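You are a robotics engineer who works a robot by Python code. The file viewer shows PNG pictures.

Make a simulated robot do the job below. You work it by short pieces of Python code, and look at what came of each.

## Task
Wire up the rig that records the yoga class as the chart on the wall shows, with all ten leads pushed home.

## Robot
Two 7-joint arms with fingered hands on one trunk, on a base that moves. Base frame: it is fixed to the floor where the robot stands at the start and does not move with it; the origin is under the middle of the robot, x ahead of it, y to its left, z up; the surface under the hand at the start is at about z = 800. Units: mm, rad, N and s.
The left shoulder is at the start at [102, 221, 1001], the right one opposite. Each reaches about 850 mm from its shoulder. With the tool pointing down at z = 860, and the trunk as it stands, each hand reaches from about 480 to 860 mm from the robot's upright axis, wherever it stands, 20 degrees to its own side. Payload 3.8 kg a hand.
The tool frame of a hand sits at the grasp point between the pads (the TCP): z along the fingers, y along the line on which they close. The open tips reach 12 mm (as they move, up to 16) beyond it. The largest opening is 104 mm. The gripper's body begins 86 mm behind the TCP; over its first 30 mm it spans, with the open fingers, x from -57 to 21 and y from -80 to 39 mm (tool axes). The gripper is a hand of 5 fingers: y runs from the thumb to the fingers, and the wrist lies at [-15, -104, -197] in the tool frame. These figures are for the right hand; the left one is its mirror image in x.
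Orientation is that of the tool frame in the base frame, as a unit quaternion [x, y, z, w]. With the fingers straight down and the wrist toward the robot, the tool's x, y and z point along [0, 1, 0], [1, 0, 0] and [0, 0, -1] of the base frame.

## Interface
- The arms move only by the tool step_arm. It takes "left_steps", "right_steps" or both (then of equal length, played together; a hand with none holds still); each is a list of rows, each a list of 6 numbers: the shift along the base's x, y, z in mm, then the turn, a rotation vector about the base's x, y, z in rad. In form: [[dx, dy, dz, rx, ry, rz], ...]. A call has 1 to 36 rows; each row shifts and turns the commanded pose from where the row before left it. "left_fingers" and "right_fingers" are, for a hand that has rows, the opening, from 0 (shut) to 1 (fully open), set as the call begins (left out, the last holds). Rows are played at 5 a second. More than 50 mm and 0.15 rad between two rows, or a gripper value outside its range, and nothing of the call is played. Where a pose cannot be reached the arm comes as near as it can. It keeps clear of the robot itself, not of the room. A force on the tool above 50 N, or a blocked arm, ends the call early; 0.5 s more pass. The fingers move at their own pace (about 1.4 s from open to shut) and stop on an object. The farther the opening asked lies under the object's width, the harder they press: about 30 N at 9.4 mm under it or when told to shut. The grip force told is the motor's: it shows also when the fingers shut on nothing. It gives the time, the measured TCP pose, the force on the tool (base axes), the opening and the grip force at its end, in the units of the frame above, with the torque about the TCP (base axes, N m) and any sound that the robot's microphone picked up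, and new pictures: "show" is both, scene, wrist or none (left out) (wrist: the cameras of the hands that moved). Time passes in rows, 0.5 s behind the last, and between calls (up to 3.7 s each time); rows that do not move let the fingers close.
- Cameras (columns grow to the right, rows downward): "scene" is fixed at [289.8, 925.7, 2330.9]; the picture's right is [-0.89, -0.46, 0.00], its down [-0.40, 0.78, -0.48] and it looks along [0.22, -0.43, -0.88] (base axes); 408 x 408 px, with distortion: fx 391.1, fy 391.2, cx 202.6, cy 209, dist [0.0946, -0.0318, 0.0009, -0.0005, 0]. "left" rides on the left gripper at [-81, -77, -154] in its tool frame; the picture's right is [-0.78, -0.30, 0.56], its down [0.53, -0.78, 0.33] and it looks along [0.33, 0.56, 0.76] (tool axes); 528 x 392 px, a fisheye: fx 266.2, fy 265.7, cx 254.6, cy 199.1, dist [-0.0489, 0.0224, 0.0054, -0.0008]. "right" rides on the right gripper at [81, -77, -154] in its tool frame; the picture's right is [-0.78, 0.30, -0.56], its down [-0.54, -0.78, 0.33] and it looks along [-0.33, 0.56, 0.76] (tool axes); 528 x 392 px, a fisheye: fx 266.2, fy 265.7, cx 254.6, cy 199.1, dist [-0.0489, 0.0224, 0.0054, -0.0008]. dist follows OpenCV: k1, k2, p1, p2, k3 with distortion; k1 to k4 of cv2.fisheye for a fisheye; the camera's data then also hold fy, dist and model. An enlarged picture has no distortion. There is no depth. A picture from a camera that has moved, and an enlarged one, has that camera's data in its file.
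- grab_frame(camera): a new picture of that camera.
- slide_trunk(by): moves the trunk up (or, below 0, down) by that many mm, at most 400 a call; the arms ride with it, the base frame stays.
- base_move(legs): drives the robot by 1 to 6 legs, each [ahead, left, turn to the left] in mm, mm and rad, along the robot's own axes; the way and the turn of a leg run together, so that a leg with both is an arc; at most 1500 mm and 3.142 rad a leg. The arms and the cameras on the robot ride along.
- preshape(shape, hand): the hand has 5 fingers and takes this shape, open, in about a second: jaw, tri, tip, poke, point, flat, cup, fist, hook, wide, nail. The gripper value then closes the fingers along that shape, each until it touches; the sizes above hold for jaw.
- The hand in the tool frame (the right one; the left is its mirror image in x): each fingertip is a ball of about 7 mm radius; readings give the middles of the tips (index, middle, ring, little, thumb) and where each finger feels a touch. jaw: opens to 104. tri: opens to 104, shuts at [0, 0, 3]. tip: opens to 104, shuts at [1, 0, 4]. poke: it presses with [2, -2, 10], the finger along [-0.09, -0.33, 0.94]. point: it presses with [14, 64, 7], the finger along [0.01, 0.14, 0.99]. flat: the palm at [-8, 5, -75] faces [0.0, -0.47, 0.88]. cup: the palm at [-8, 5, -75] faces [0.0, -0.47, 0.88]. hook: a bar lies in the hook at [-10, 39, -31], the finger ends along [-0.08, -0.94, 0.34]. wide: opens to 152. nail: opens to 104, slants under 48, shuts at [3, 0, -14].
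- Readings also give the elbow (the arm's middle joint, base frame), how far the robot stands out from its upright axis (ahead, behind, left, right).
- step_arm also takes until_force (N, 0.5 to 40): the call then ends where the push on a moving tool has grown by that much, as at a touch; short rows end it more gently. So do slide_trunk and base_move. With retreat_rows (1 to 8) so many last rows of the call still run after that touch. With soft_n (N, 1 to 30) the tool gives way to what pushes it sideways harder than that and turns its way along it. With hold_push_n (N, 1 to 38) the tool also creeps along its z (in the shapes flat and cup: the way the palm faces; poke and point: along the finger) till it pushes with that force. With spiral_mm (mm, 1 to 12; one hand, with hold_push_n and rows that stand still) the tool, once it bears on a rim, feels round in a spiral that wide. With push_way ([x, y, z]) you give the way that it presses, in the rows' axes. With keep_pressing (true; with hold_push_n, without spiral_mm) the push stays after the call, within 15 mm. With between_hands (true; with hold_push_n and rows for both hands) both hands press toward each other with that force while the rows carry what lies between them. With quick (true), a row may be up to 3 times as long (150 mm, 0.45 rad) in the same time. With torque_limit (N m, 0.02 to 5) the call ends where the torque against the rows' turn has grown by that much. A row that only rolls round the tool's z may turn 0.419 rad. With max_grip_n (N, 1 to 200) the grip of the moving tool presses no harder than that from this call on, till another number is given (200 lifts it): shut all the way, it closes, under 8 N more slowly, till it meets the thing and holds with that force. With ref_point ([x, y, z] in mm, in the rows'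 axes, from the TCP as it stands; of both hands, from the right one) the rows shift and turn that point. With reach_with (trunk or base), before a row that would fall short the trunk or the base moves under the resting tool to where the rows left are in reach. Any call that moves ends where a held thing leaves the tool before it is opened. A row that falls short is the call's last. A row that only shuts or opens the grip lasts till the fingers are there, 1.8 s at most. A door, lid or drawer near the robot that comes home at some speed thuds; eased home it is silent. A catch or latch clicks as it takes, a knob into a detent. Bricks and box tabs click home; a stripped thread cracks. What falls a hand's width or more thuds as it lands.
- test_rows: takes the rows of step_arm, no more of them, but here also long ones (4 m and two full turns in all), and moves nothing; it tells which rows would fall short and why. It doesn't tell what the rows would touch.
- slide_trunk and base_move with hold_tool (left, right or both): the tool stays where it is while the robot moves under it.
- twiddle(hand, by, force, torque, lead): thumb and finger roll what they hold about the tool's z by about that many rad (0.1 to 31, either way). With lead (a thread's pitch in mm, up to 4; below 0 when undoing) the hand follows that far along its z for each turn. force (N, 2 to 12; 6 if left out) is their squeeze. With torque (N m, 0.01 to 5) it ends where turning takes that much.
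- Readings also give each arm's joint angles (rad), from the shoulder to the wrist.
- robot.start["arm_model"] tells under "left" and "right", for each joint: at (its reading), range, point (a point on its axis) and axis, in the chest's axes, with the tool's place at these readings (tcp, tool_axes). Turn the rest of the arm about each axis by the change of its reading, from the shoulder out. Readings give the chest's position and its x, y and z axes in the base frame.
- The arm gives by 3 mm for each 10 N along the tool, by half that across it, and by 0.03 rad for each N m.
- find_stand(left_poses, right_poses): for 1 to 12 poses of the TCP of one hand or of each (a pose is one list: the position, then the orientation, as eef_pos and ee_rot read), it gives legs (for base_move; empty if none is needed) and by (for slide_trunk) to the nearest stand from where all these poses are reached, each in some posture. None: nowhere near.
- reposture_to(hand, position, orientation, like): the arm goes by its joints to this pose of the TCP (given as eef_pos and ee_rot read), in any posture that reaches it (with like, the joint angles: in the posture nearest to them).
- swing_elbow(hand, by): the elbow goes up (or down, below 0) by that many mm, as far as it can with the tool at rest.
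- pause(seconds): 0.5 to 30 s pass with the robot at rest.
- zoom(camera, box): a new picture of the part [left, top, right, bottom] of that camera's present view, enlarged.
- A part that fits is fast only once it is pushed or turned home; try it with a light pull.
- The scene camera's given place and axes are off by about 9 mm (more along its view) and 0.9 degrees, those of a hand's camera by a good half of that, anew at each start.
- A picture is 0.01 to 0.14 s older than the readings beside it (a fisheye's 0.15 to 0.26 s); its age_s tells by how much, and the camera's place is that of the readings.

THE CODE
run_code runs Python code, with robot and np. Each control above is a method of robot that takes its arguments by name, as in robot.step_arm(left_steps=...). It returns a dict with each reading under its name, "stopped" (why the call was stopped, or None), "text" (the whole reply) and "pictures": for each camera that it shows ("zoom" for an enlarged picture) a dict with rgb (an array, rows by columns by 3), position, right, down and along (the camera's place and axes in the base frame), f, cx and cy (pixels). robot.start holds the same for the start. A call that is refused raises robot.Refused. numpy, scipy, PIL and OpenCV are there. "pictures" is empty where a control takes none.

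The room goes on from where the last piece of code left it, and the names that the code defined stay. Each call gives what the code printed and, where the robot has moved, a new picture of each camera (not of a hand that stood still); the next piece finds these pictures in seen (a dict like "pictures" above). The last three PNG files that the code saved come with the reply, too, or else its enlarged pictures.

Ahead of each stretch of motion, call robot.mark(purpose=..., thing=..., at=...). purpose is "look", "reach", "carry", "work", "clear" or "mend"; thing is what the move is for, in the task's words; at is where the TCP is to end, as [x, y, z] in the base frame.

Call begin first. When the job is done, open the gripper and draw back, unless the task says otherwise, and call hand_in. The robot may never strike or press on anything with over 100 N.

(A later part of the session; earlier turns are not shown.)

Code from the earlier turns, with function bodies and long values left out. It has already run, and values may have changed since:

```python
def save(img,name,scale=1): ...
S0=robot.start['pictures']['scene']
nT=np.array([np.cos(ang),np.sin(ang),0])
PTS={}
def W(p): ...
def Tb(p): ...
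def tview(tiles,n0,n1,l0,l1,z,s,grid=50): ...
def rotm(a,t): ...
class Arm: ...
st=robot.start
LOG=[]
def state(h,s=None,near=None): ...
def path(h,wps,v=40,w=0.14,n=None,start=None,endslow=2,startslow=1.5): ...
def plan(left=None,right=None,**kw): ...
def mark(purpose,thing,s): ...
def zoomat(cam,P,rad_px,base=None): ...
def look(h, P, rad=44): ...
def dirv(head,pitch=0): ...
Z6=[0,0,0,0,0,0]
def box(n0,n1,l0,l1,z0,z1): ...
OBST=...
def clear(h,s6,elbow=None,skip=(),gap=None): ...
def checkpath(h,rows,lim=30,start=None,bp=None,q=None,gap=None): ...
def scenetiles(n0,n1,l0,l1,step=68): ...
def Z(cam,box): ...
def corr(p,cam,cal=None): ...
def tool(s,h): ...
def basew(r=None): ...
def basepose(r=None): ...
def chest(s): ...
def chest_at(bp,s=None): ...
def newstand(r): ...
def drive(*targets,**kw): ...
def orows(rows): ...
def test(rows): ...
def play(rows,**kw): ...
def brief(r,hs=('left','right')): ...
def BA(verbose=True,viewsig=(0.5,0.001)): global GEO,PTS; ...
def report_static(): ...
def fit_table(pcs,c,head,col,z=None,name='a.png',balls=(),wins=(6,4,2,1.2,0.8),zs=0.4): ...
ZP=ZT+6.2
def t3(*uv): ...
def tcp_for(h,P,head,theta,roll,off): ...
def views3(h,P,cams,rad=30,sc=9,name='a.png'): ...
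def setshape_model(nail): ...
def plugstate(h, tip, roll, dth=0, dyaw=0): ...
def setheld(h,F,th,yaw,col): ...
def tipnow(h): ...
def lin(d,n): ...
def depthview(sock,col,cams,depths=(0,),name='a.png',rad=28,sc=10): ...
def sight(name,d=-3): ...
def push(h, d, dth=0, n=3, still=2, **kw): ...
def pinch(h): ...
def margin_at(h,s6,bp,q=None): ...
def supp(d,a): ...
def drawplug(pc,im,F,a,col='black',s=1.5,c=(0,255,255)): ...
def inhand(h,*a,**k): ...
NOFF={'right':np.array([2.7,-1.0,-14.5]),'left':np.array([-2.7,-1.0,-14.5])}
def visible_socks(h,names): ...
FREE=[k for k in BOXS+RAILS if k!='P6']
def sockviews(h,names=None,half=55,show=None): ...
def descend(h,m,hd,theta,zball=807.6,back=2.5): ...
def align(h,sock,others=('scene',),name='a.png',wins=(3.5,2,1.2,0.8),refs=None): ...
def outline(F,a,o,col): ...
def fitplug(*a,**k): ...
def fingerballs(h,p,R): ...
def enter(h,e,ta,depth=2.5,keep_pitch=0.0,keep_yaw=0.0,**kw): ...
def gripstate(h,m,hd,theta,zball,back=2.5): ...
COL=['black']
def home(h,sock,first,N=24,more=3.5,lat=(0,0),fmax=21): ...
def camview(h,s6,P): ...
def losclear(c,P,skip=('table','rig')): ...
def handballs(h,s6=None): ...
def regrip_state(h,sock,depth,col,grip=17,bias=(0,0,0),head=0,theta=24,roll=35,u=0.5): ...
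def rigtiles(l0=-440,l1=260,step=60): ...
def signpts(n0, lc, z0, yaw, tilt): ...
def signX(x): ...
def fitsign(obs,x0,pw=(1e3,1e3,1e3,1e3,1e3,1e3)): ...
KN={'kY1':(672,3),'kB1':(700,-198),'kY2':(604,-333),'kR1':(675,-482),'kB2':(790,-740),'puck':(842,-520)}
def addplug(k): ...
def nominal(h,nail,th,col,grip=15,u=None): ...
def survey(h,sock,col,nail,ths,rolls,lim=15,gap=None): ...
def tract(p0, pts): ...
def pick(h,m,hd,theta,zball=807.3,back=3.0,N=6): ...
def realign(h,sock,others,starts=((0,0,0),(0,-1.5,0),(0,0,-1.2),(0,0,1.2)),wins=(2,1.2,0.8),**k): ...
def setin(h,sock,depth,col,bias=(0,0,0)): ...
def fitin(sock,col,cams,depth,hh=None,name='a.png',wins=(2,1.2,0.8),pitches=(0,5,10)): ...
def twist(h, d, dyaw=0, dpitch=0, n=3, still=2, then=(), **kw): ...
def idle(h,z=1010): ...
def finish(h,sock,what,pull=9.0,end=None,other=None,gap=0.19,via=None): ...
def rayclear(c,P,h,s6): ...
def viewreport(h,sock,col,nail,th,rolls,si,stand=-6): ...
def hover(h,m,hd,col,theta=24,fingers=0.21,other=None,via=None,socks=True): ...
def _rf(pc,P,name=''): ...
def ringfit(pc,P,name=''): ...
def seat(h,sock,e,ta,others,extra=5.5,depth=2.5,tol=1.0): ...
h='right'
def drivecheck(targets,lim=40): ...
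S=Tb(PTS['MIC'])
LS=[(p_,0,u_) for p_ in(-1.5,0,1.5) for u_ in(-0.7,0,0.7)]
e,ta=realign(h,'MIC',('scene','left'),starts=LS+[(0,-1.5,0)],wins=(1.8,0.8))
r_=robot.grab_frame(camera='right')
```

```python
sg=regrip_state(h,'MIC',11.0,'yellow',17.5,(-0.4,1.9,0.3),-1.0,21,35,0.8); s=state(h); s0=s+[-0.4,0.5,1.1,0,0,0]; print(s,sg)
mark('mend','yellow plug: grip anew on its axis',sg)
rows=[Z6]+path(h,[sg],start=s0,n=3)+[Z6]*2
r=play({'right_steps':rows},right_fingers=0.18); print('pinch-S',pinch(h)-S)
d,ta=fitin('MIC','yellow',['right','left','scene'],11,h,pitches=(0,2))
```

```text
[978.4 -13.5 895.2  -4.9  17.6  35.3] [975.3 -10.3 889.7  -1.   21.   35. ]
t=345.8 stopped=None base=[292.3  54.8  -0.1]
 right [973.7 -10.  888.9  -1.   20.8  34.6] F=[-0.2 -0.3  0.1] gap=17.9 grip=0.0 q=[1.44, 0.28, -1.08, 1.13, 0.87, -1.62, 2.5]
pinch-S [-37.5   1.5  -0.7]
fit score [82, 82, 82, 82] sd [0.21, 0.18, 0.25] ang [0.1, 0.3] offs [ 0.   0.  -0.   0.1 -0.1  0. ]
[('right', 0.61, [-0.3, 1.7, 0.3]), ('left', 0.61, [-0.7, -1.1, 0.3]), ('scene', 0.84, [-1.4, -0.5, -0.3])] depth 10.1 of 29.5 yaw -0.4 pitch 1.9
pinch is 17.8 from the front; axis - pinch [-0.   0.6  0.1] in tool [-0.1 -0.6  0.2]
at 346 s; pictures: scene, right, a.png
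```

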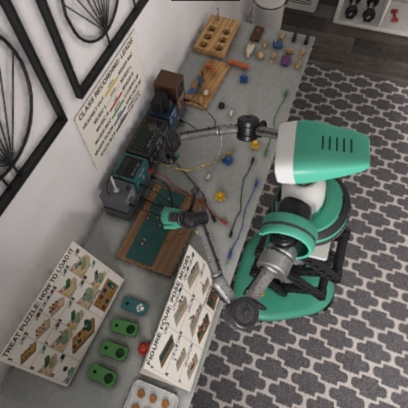

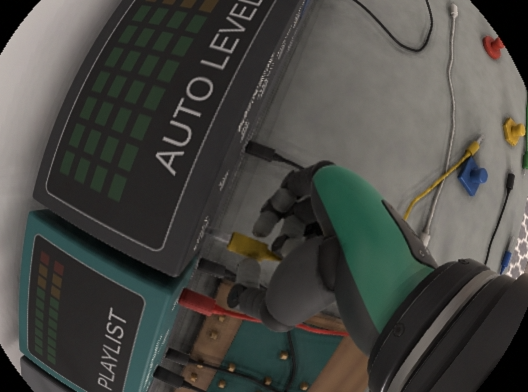

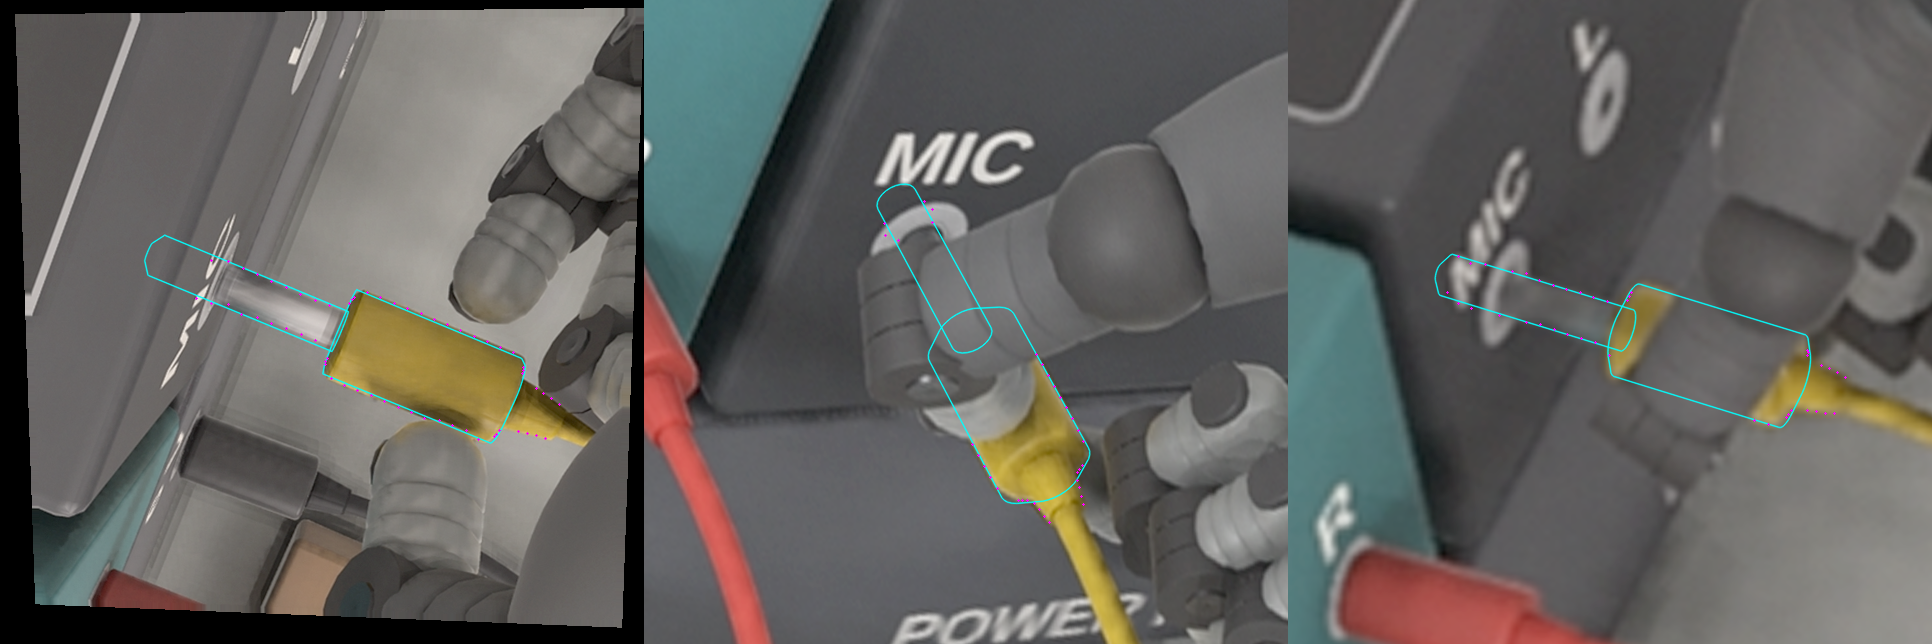

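```python
mark('work','yellow lead: press home in MIXER MIC',state(h)+[20,0,0,0,0,0])
r=play({'right_steps':[Z6]*2+lin([8,0.3,1.0],2)+lin([17.5,0,0],6)+[Z6]*2},right_fingers=0.0,max_grip_n=24); print('pinch-S',pinch(h)-S)
views3(h,PTS['MIC']-14*nT,['right','left','scene'],name='a.png')
```

```text
t=349.0 stopped=None base=[292.2  54.8  -0.1]
 right [995.2  -9.6 889.3  -1.3  20.6  34.6] F=[-13.7  -1.   -0.2] gap=7.3 grip=24.3 q=[1.48, 0.2, -1.08, 0.96, 0.86, -1.57, 2.44]
 right_touch: [[3.9, 6.4, -13.3], None, None, None, [2.1, -6.4, -16.1]]
 heard: snap
pinch-S [-15.9   1.1   0.7]
at 349 s; pictures: scene, right, a.png
```

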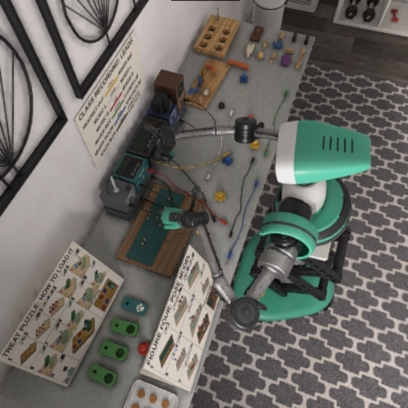

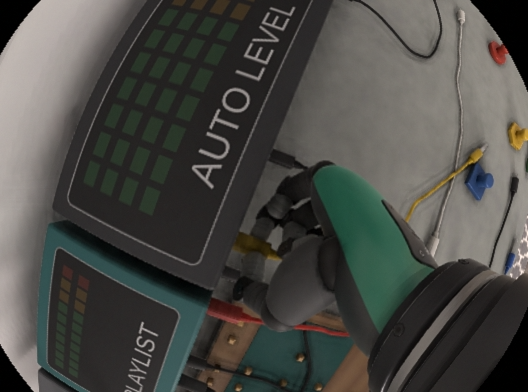

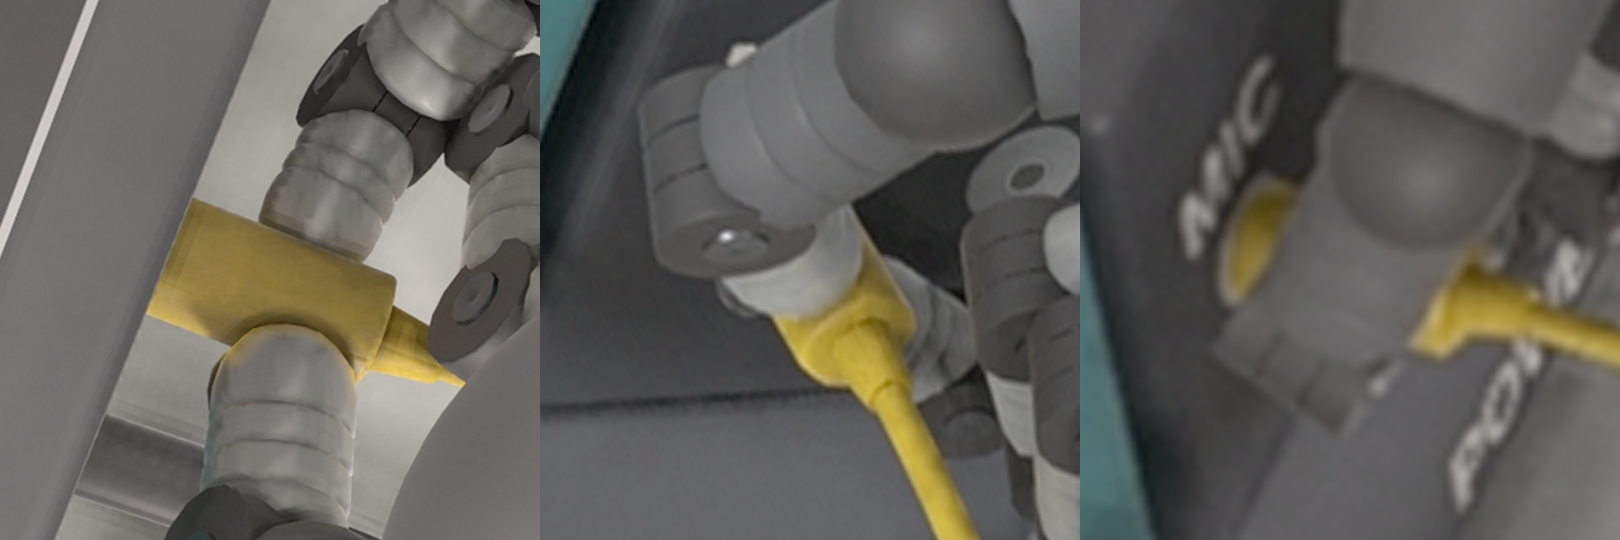

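```python
finish('right','MIC','yellow lead in MIXER MIC',pull=10.0,end=idle('right')+[0,60,10,0,0,0])
views3('right',PTS['MIC']-14*nT,['right','left','scene'],name='a.png')
tiles=scenetiles(500,1020,-600,320,90); save(tview(tiles,500,1020,-600,320,806,1.5),'b.png')
```

```text
t=350.2 stopped=None base=[292.4  54.9  -0.1]
 right [991.6  -9.8 890.1  -1.1  20.7  34.6] F=[4.8 0.6 0.1] gap=6.9 grip=23.8 q=[1.47, 0.22, -1.08, 1.01, 0.86, -1.58, 2.45]
 right_touch: [[4.3, 6.0, -14.0], None, None, None, [3.8, -6.6, -15.0]]
right rows 15 joint margin 0.18 {'rig': (11.7, 'iDIP', 1)}
test [15] ['every row is in reach']
t=354.9 stopped=None base=[292.3  54.8  -0.1]
 right [ 768.8 -100.5 1019.9   78.    23.9    0.1] F=[ 0.   0.  -0.1] gap=20.3 grip=0.1 q=[1.35, 1.2, -0.87, 2.31, 1.16, -1.36, 1.4]
at 355 s; pictures: scene, right, a.png, b.png
```

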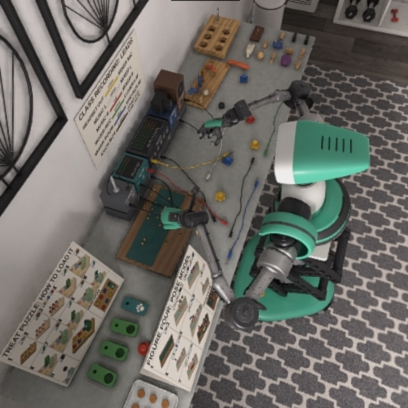

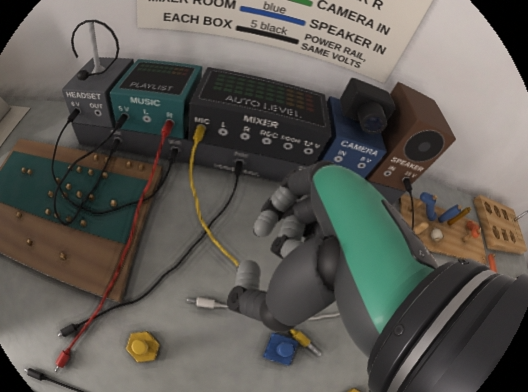

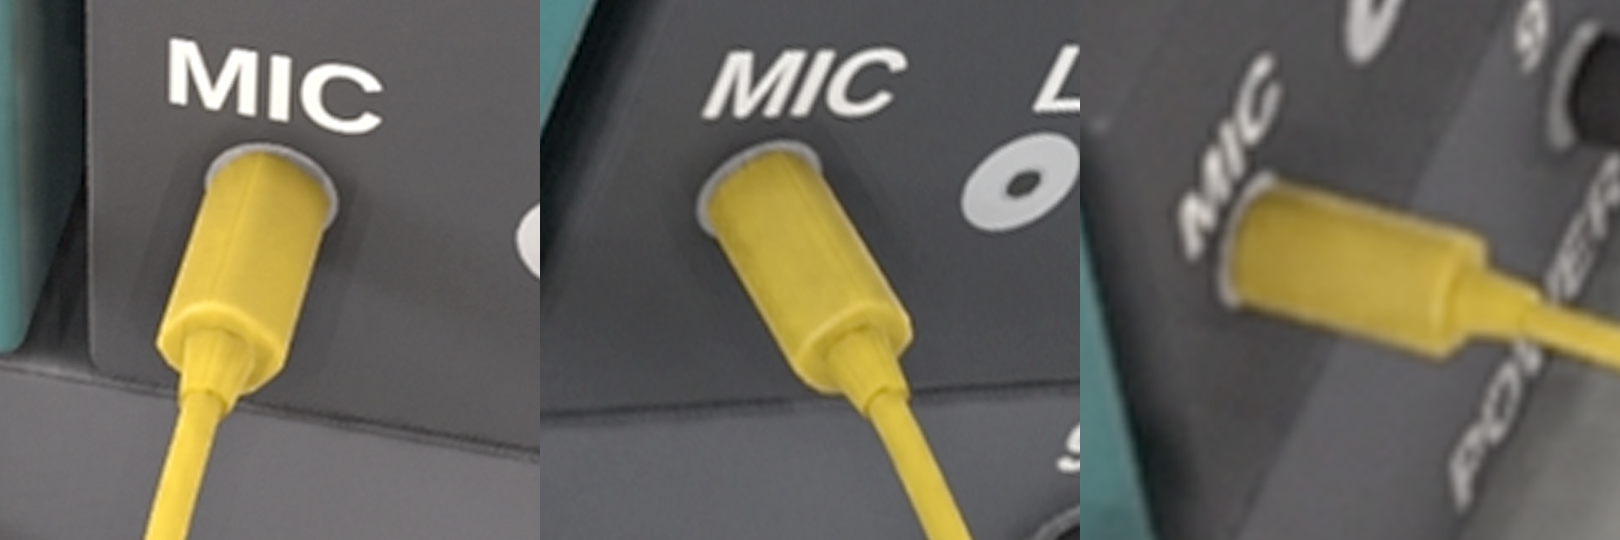

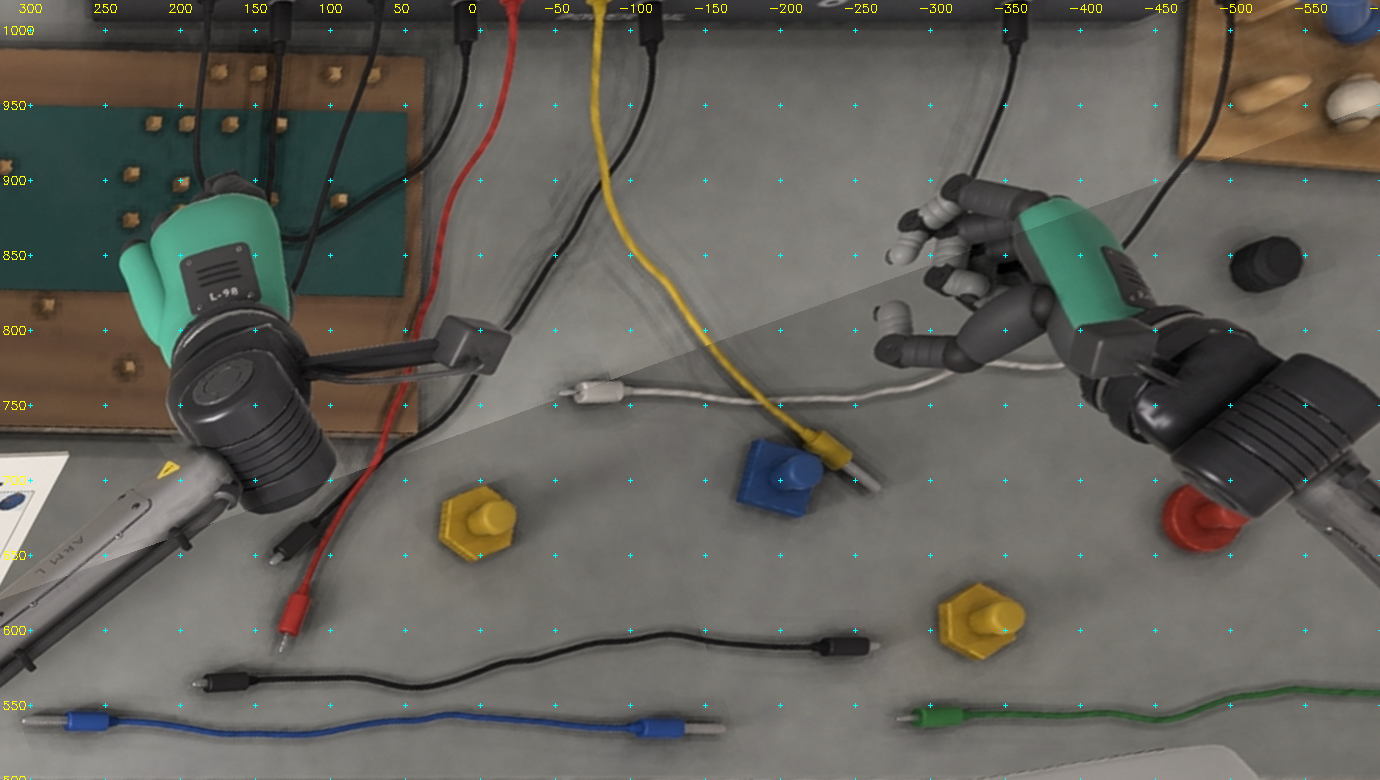

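```python
pcs=[corr(look('right',W([715,-232,ZP]),44),'right'),corr(zoomat('scene',W([715,-232,ZP]),34,S0),'scene')]
m5,hd5=fit_table(pcs,(720,-232),-126,'yellow',name='c.png')
save(np.hstack([tview([pcs[0]],640,800,-320,-140,808,4,20),tview([pcs[1]],640,800,-320,-140,808,4,20)]),'b.png')
survey('left','HOUT','yellow',True,(21,),(-10,-5,0,5,10,15),lim=12); survey('left','HOUT','yellow',True,(21,),(0,5),lim=12,gap=19)
```

```text
fit score [83] sd [0.09, 0.17, 0.4] ang [0.2, 0.5] offs [ 0.  -0.   2.2  0.5]
plug centre [ 722.  -230.9  806.6] heading -127.3 pitch -0.1
left HOUT nail 21 -10 {'rig': (6.1, 'iDIP'), 'pH6': (6.5, 'mPIP'), 'pM5': (-1.3, 't')}
left HOUT nail 21 -5 {'rig': (6.1, 'iDIP'), 'pH6': (3.9, 'mPIP'), 'pM5': (2.5, 't')}
left HOUT nail 21 0 {'rig': (6.1, 'iDIP'), 'pH6': (1.6, 'mPIP'), 'pM5': (6.6, 't')}
left HOUT nail 21 5 {'rig': (6.1, 'iDIP'), 'pH6': (-0.2, 'mPIP'), 'pM5': (8.7, 'tIP')}
left HOUT nail 21 10 {'rig': (6.1, 'iDIP'), 'headset': (-2.4, 'cam'), 'pH6': (-1.0, 'mPIP'), 'pM5': (10.2, 'tIP')}
left HOUT nail 21 15 {'rig': (6.1, 'iDIP'), 'headset': (-18.1, 'cam'), 'pH6': (-1.4, 'mPIP')}
left HOUT nail 21 0 {'rig': (6.1, 'iDIP'), 'pH6': (-0.3, 'iDIP'), 'pM5': (2.7, 'tIP')}
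left HOUT nail 21 5 {'rig': (6.1, 'iDIP'), 'pH6': (-0.7, 'iDIP'), 'pM5': (3.7, 'tIP')}
at 355 s; pictures: c.png, b.png
```

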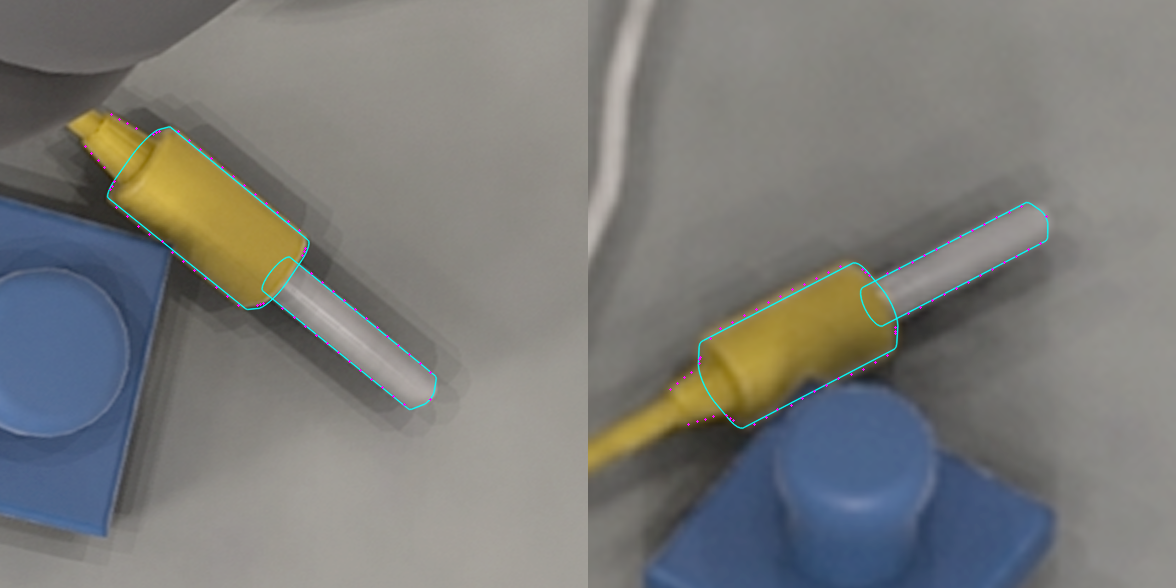

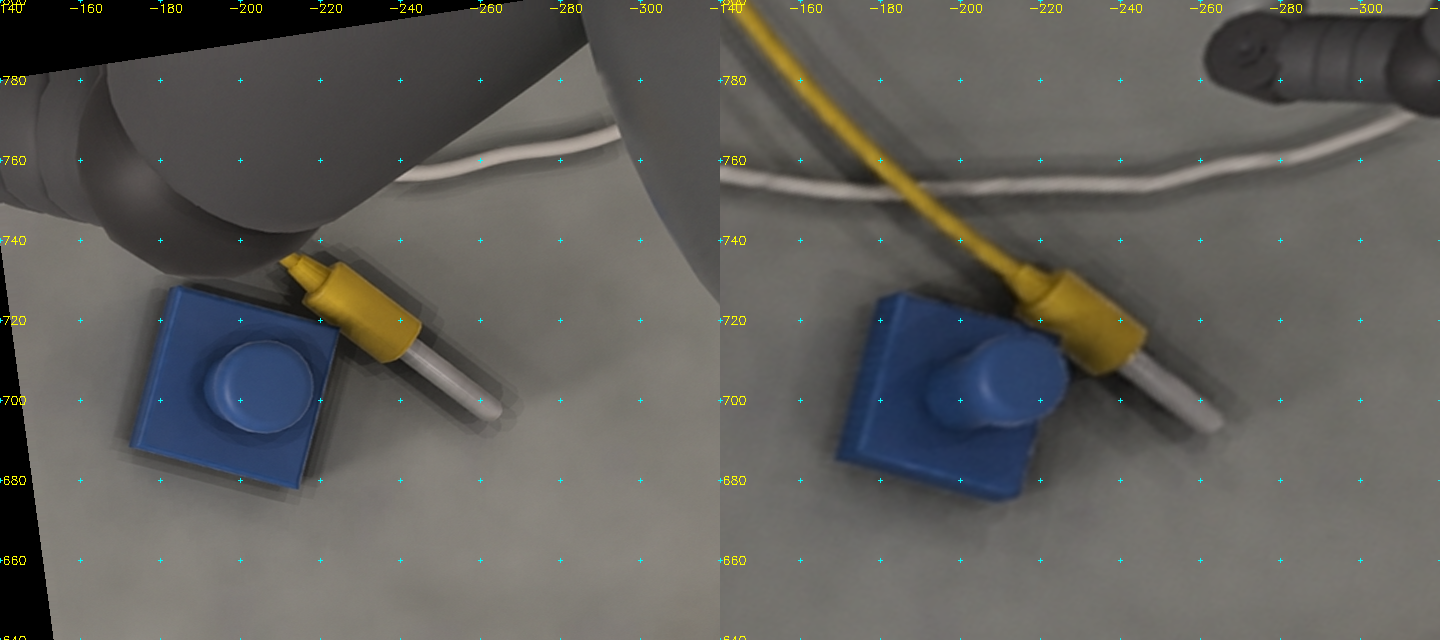

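```python
Rk=rotm([0,0,1],np.radians(-14)); OBST['kB1']=(np.array([702,-199,801.]),Rk,np.array([21,21,11.])); OBST['kB1h']=box(691,713,-210,-188,790,845); KN['kB1']=(702,-199)
h='left'; setshape_model(True)
sp=gripstate(h,m5,hd5,12,807.3,back=-32); print(sp,{k:v for k,v in clear(h,sp,gap=17).items() if v[0]<20})
mark('mend','yellow loose plug, wedged by the blue knob',sp)
if drivecheck([(290,-430)])>25:
    r=drive((290,-430))
    s=sp+[0,0,45,0,0,0]; rows=plan(left=[s+[0,0,50,0,0,0],s]); checkpath(h,rows['left_steps'],gap=17,lim=20)
    if test(rows):
        r=play({'left_steps':rows['left_steps']+[Z6]},left_fingers=0.16)
        for c in ('left','right'): sockviews(c,FREE)
        BA(False); pc=look(h,W(m5),60); p,R=tool(st,h)
        m2,hd2=fit_table([corr(pc,h),corr(zoomat('scene',W([715,-232,ZP]),34,S0),'scene')],m5[:2],hd5,'yellow',balls=fingerballs(h,p,R))
```

```text
[ 703.2 -257.2  792.6 -127.3   12.     0. ] {'table': (0.4, 'tip'), 'kB1': (4.3, 'rDIP'), 'kB1h': (8.7, 'tMCP')}
drive clearances {}
t=358.2 stopped=None base=[ 294.7 -437.     0.7]
 left [ 771.1 -220.1 1022.   -77.6   23.8    0.1] F=[-0.3 -0.5 -0.3] gap=20.1 grip=0.1 q=[1.48, 1.42, -1.0, 2.28, 1.32, -1.19, 1.25]
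 right [ 774.6 -589.  1019.9   78.5   23.9    0.2] F=[-0.7  0.2  0. ] gap=20.3 grip=0.1 q=[1.35, 1.2, -0.86, 2.31, 1.16, -1.36, 1.4]
left rows 11 joint margin 0.20 {}
test [11] ['every row is in reach']
t=361.5 stopped=None base=[ 294.8 -436.9    0.7]
 left [ 703.3 -259.3  842.1 -127.3   11.8    0.1] F=[-0.6 -0.7 -0.2] gap=17.3 grip=0.2 q=[1.11, 1.42, -1.18, 2.27, 1.42, -0.77, 0.22]
L29 {'XR': [0.2, 1.8], 'REC': [0.3, 1.8], 'ROOM': [0.4, 1.7], 'X12': [0.5, 1.7], 'CIN': [0.6, 1.6], 'C9': [0.6, 1.5], 'SIN': [0.7, 1.5], 'P12': [0.6, 1.8]}
R30 {'XL': [-1.6, 0.7], 'XR': [-1.3, 0.6], 'REC': [-1.1, 0.5], 'ROOM': [-0.8, 0.5], 'X12': [-0.6, 0.5], 'CIN': [-0.5, 0.3], 'C9': [-0.3, 0.3], 'SIN': [-0.1, 0.2], 'P12': [-0.7, 0.7]}
Traceback (most recent call last):
  File "code180", line 11, in <module>
    BA(False); pc=look(h,W(m5),60); p,R=tool(st,h)
    ~~^^^^^^^
  File "code38", line 103, in BA
    Hs=(J.T@J+1e-6*sp.eye(len(x))).tocsc(); dx=-sl.spsolve(Hs,J.T@r); x=x+dx
                   ^^^^^^
AttributeError: 'numpy.ndarray' object has no attribute 'eye'
at 362 s; pictures: scene, right, left, 900_zoom.png, 901_zoom.png, 902_zoom.png
```

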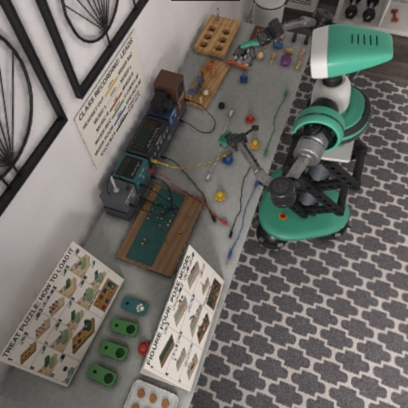

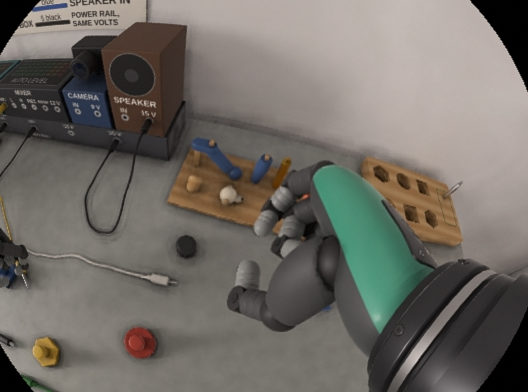

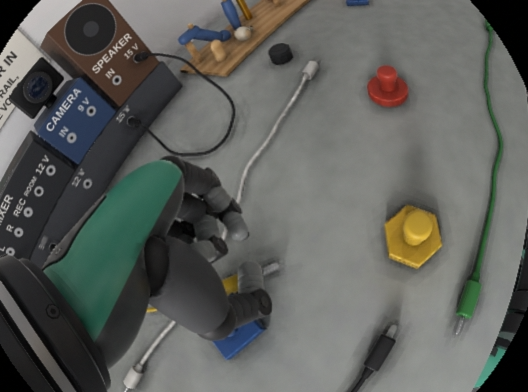

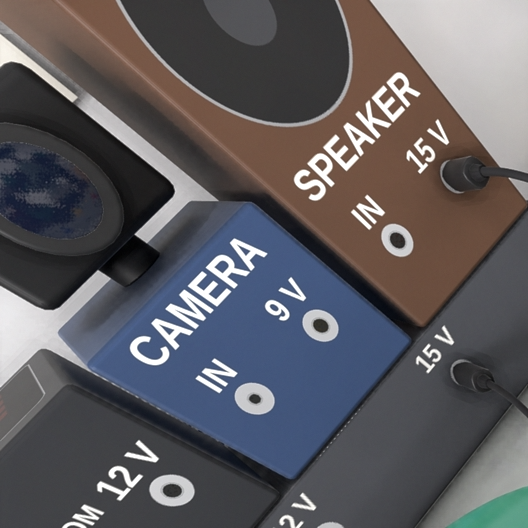

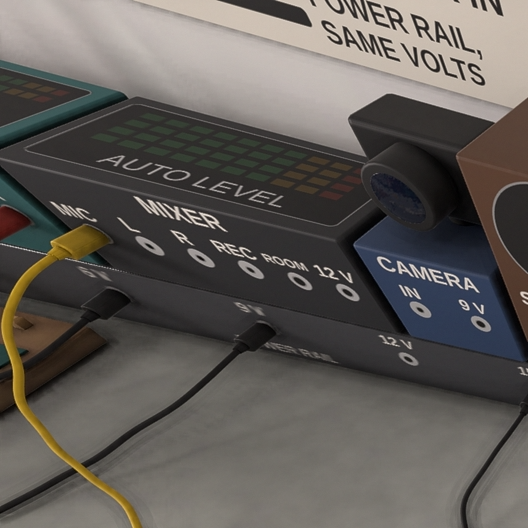

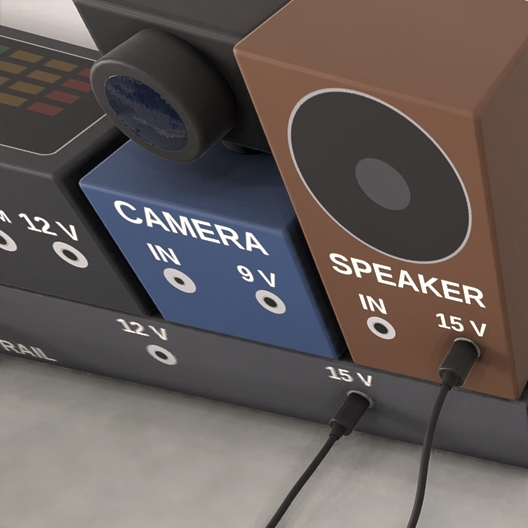

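```python
import scipy.sparse as sp
BA(False); pc=look(h,W(m5),60); p,R=tool(st,h)
m2,hd2=fit_table([corr(pc,h)],m5[:2],hd5,'yellow',balls=fingerballs(h,p,R))
```

```text
GEO [ 133.3 1165.4 1008.7  901.3  835.4] cost 145.8 stands [[1.4, 1.5, -0.7], [0.9, 0.2, 0.6]] +- [1.4 1.8 2.5] last views {'L29': [0.3, 0.2, 0.6, -0.0, 1.1, -0.6], 'R30': [0.0, -0.1, -0.2, 0.1, -0.4, -0.1]}
fit score [19] sd [0.28, 0.25, 0.47] ang [0.4, 1.1] offs [-0. -0.]
plug centre [ 722.2 -231.7  806.3] heading -128.7 pitch 0.2
at 362 s; pictures: a.png
```

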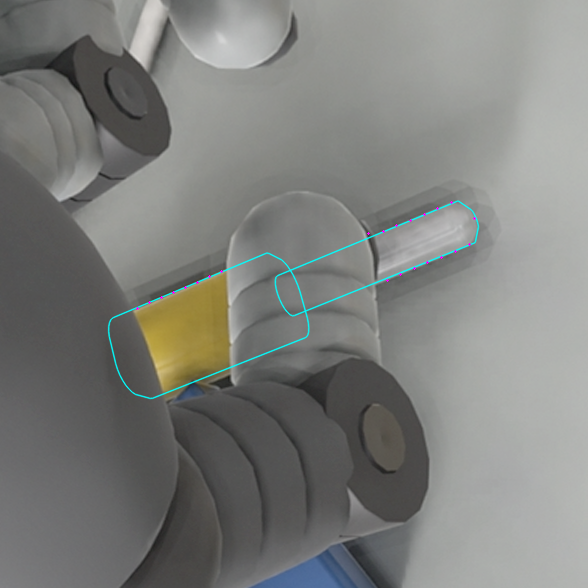

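```python
COL[0]='yellow'; ok=pick(h,m2,-127.8,12,N=12,back=-30); print(ok)
views3(h,W(pinch(h))-14*dirv(-128),['left','scene'],rad=42,sc=7,name='b.png')
if st['left_finger_force']>2.5 and st['left_finger_gap']>1.0:
    s=state(h); sE=tcp_for(h,[786,-295,811],-118,12,0,NOFF[h]); mark('mend','yellow loose plug, into the open',sE)
    wl=[s+[4,-3,18,0,0,0],s+[25,-14,55,3,0,0],sE+[8,6,45,0,0,0],sE+[2,3,14,0,0,0]]
    rows=plan(left=wl,v=20); checkpath(h,rows['left_steps'],lim=15)
    if test(rows):
        r=play(rows)
        views3(h,W(pinch(h))-20*dirv(-118),['left','scene','right'],rad=55,sc=5,name='a.png')
```

```text
t=363.2 stopped=None base=[ 294.4 -438.3    0.8]
 left [ 705.6 -256.   793.8 -127.7   12.2   -0.4] F=[ 0.3 -0.1  0.1] gap=17.3 grip=0.0 q=[1.03, 1.38, -1.23, 2.19, 1.36, -0.67, 0.16]
pinch [ 705.9 -256.   808.2] want [ 722.2 -231.7  806.3]
t=363.9 stopped=None base=[ 294.4 -438.3    0.8]
 left [ 703.7 -256.5  793.3 -127.7   12.1   -0.5] F=[0.2 0.2 0.8] gap=17.6 grip=0.0 q=[1.02, 1.38, -1.23, 2.19, 1.35, -0.66, 0.16]
 left_touch: [None, None, None, None, [1.5, -18.1, -8.4]]
t=364.6 stopped=None base=[ 294.4 -438.3    0.8]
 left [ 703.8 -256.4  793.2 -127.7   12.1   -0.5] F=[-0.5  0.7  3.2] gap=17.5 grip=0.0 q=[1.02, 1.38, -1.23, 2.19, 1.35, -0.66, 0.16]
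 left_touch: [None, None, None, None, [2.4, -18.3, -7.7]]
t=365.9 stopped=None base=[ 294.4 -438.3    0.8]
 left [ 705.5 -255.5  790.7 -127.7   12.1   -0.5] F=[-0.4 -0.   2.9] gap=4.3 grip=11.5 q=[1.02, 1.38, -1.23, 2.19, 1.35, -0.66, 0.16]
 left_touch: [[-4.5, 2.3, -13.9], None, None, None, [-2.6, -5.3, -13.5]]
tips [-4.9, 6.2, -15.1] [-2.5, -9.4, -16.7] pinch [ 704.  -254.7  807. ]
True
left rows 10 joint margin 0.30 {'table': (5.0, 'tip', 1), 'kB1': (7.7, 'tIP', 1), 'kB1h': (5.3, 'tMCP', 1)}
test [10] ['every row is in reach']
t=368.8 stopped=None base=[ 294.4 -438.3    0.8]
 left [ 786.9 -293.5  811.  -118.    11.8    0.3] F=[ 0.   0.2 -1.3] gap=0.0 grip=5.1 q=[1.16, 1.1, -1.24, 1.99, 1.18, -0.83, 0.46]
 left_touch: [[-2.5, 0.8, -10.0], None, None, None, [-1.6, -5.1, -9.7]]
at 369 s; pictures: scene, left, b.png, a.png
```

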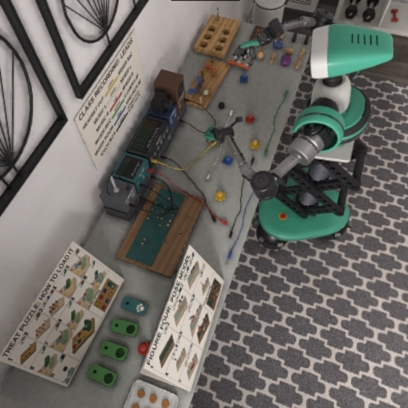

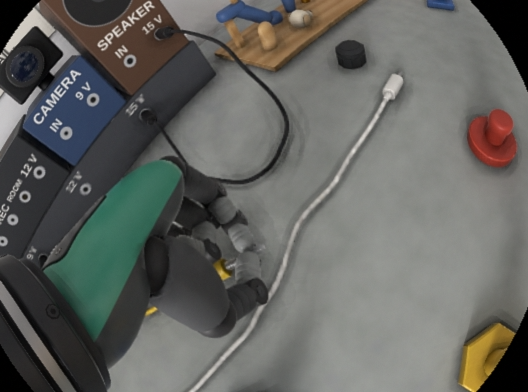

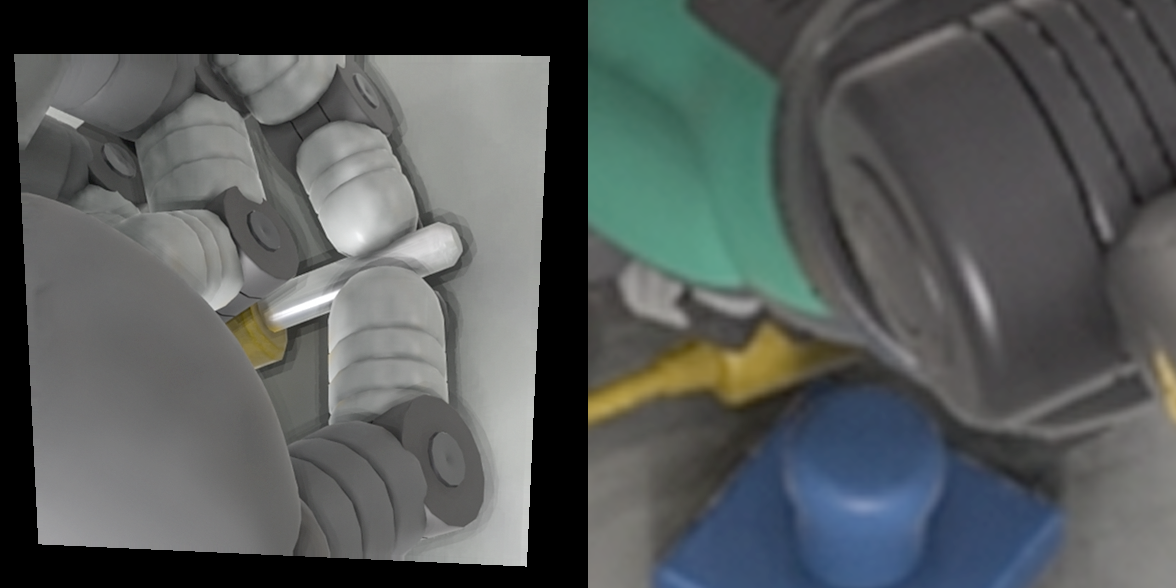

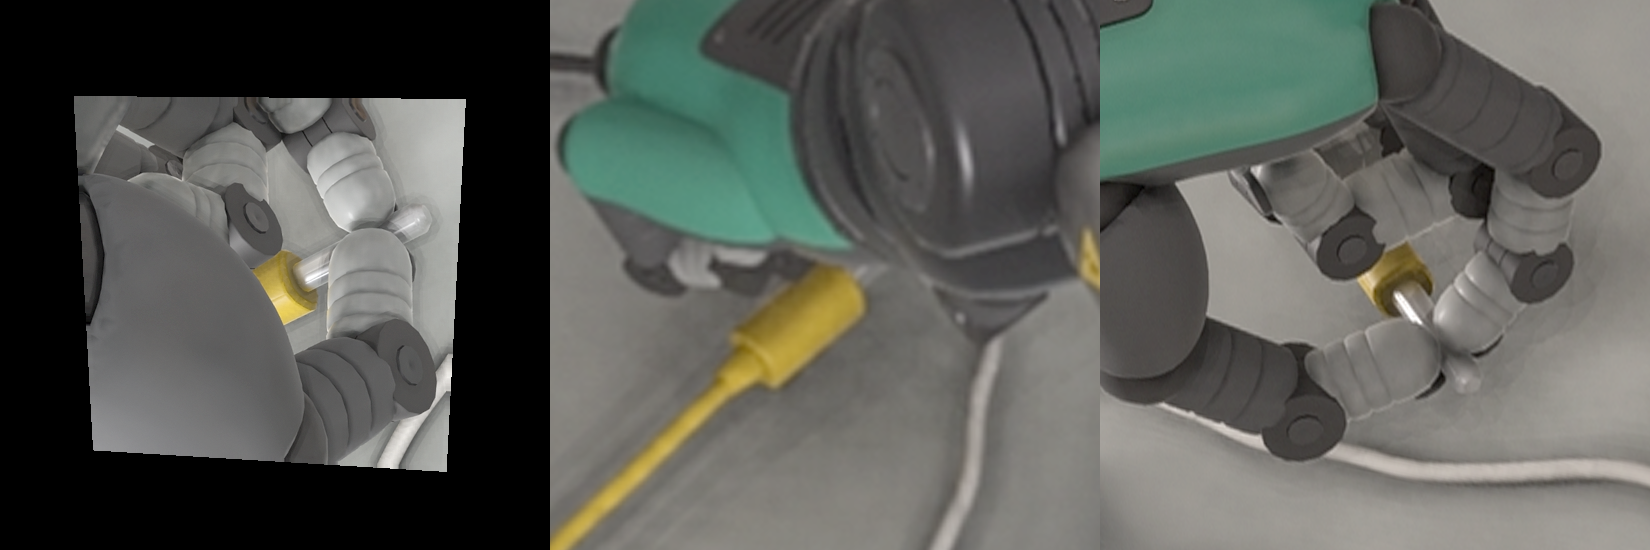

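```python
r=play({'left_steps':lin([-1,-2,-13],3)+[Z6]})
mm=np.array([800,-267,ZP]); s=gripstate(h,mm,-118,24,834); mark('reach','yellow lead, second plug',s+[0,0,-27,0,0,0])
rows=plan(left=[state(h)+[2,4,14,0,2,0],s],v=20); rows={'left_steps':[Z6]+rows['left_steps']+[Z6]}
if test(rows):
    r=play(rows,left_fingers=0.21)
    pc=look(h,W(mm),60); p,R=tool(st,h)
    m2,hd2=fit_table([corr(pc,h),corr(look('right',W(mm),44),'right')],mm[:2],-118,'yellow',balls=fingerballs(h,p,R))
```

```text
t=369.9 stopped=None base=[ 294.4 -438.3    0.8]
 left [ 788.6 -296.3  797.8 -118.    11.8    0.1] F=[ 0.6 -0.7  0.5] gap=0.0 grip=5.3 q=[1.14, 1.09, -1.25, 1.98, 1.15, -0.8, 0.47]
 left_touch: [[-3.5, 1.1, -10.1], None, None, None, [-1.1, -4.8, -10.6]]
test [6] ['every row is in reach']
t=372.4 stopped=None base=[ 294.4 -438.3    0.8]
 left [ 798.6 -267.5  819.9 -118.2   24.2    0.1] F=[-0.1 -1.2  0.2] gap=22.4 grip=0.0 q=[1.15, 1.15, -1.2, 1.83, 1.63, -0.76, 0.13]
fit score [89] sd [0.14, 0.11, 0.35] ang [0.1, 0.3] offs [ 0.   0.   2.  -0.8]
plug centre [ 796.6 -266.5  806.4] heading -111.6 pitch -0.6
at 372 s; pictures: scene, left, a.png
```

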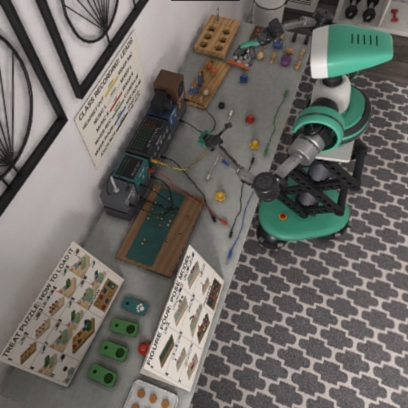

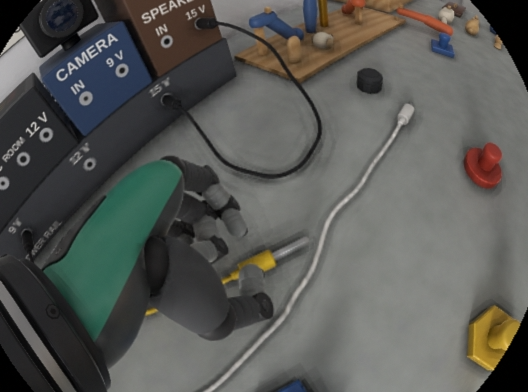

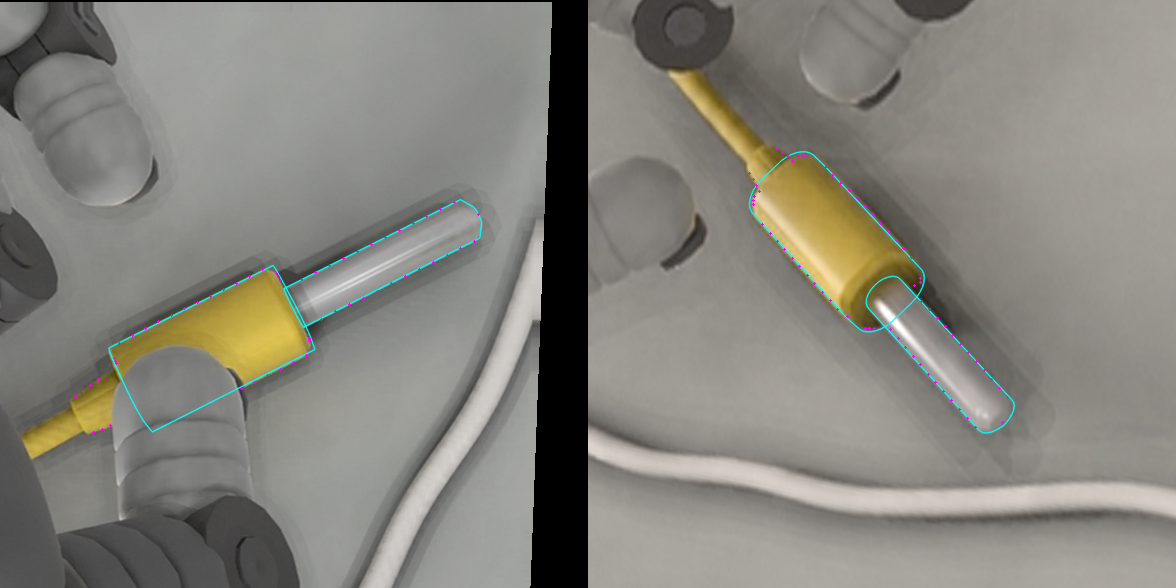

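```python
ok=pick(h,m2,hd2,24,N=9,back=4.0); print(ok)
if ok:
    inhand(h,'yellow',('right',),name='b.png')
    s=state(h); S=Tb(PTS['HOUT']); sT=plugstate(h,S+[-11,0,0],-2); mark('carry','yellow lead to HEADSET OUT',sT)
    wl=[s+[0,0,25,0,0,0],[815,-255,900,-85,24,0],[855,-225,1000,-25,23,0]]
    rows=plan(left=wl); checkpath(h,rows['left_steps'],lim=25)
    if test(rows):
        r=play(rows)
        if r['left_finger_gap']>3.5 and drivecheck([(290,-135)])>25:
            r=drive((290,-135))
            inhand(h,'yellow',('scene',),name='c.png')
            save(Z('scene',[115,120,215,220])['rgb'],'a.png',2)
```

```text
t=374.0 stopped=None base=[ 294.4 -438.3    0.8]
 left [ 797.3 -266.4  793.1 -111.8   24.1    0. ] F=[ 0.1 -0.1  3.3] gap=22.7 grip=0.0 q=[1.1, 1.16, -1.24, 1.86, 1.48, -0.66, 0.31]
 left_touch: [None, None, None, None, [1.8, -20.6, -7.7]]
pinch [ 798.7 -263.1  807.5] want [ 796.6 -266.5  806.4]
t=375.3 stopped=None base=[ 294.4 -438.3    0.8]
 left [ 798.3 -266.8  792.2 -111.9   24.1    0. ] F=[-0.   0.1  2.5] gap=10.8 grip=4.2 q=[1.1, 1.16, -1.24, 1.86, 1.48, -0.66, 0.31]
 left_touch: [[-2.0, 7.0, -13.7], None, None, None, [-3.1, -6.6, -16.9]]
tips [-3.3, 11.2, -14.5] [-2.3, -13.9, -16.0] pinch [ 798.4 -262.9  807.3]
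True
fit score [87, 86, 86, 86] sd [0.25, 0.13, 0.57] ang [0.0, 0.3] offs [-0.   0.   2.7  0.3]
t 375.3 front in tool [-18.4  -1.5  -8.1] theta 24.7 yaw -0.5 grip from front 17.2 axis off pinch [-0. -0. -0.] tip [ 780.5 -305.7  807.8] axis [-0.379, -0.925, -0.009]
left rows 14 joint margin 0.07 {'table': (12.3, 'tip', 1)}
test [14] ['every row is in reach']
t=378.5 stopped=None base=[ 294.4 -438.3    0.8]
 left [ 854.  -225.1 1001.   -24.7   23.     0. ] F=[-0.8  0.3  0.5] gap=7.7 grip=3.5 q=[1.53, 0.85, -1.12, 2.0, 0.76, -1.93, 2.11]
 left_touch: [[-3.3, 5.7, -12.6], None, None, None, [-3.2, -7.1, -13.8]]
drive clearances {}
t=381.1 stopped=None base=[ 288.2 -142.2   -0.1]
 left [854.4  69.7 999.6 -25.8  23.    0.1] F=[ 0.6 -0.5  0.5] gap=8.2 grip=4.0 q=[1.53, 0.85, -1.13, 2.0, 0.76, -1.92, 2.11]
 right [ 766.9 -295.1 1024.3   77.7   23.9    0.2] F=[ 0.  -0.7 -0.2] gap=20.3 grip=0.1 q=[1.36, 1.19, -0.86, 2.31, 1.18, -1.38, 1.4]
 left_touch: [[-2.8, 6.0, -12.7], None, None, None, [-3.3, -7.1, -14.4]]
fit score [54, 54, 54, 54] sd [0.09, 0.19, 0.42] ang [0.2, 0.5] offs [ 0.   0.  -0.2  2.2]
t 381.1 front in tool [-18.9  -2.8  -8.7] theta 16.2 yaw -3.7 grip from front 16.7 axis off pinch [ 0.2 -0.2  0.7] tip [ 891.5   46.7 1019.9] axis [0.865, -0.488, 0.118]
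at 381 s; pictures: scene, right, left, b.png, c.png, a.png
```

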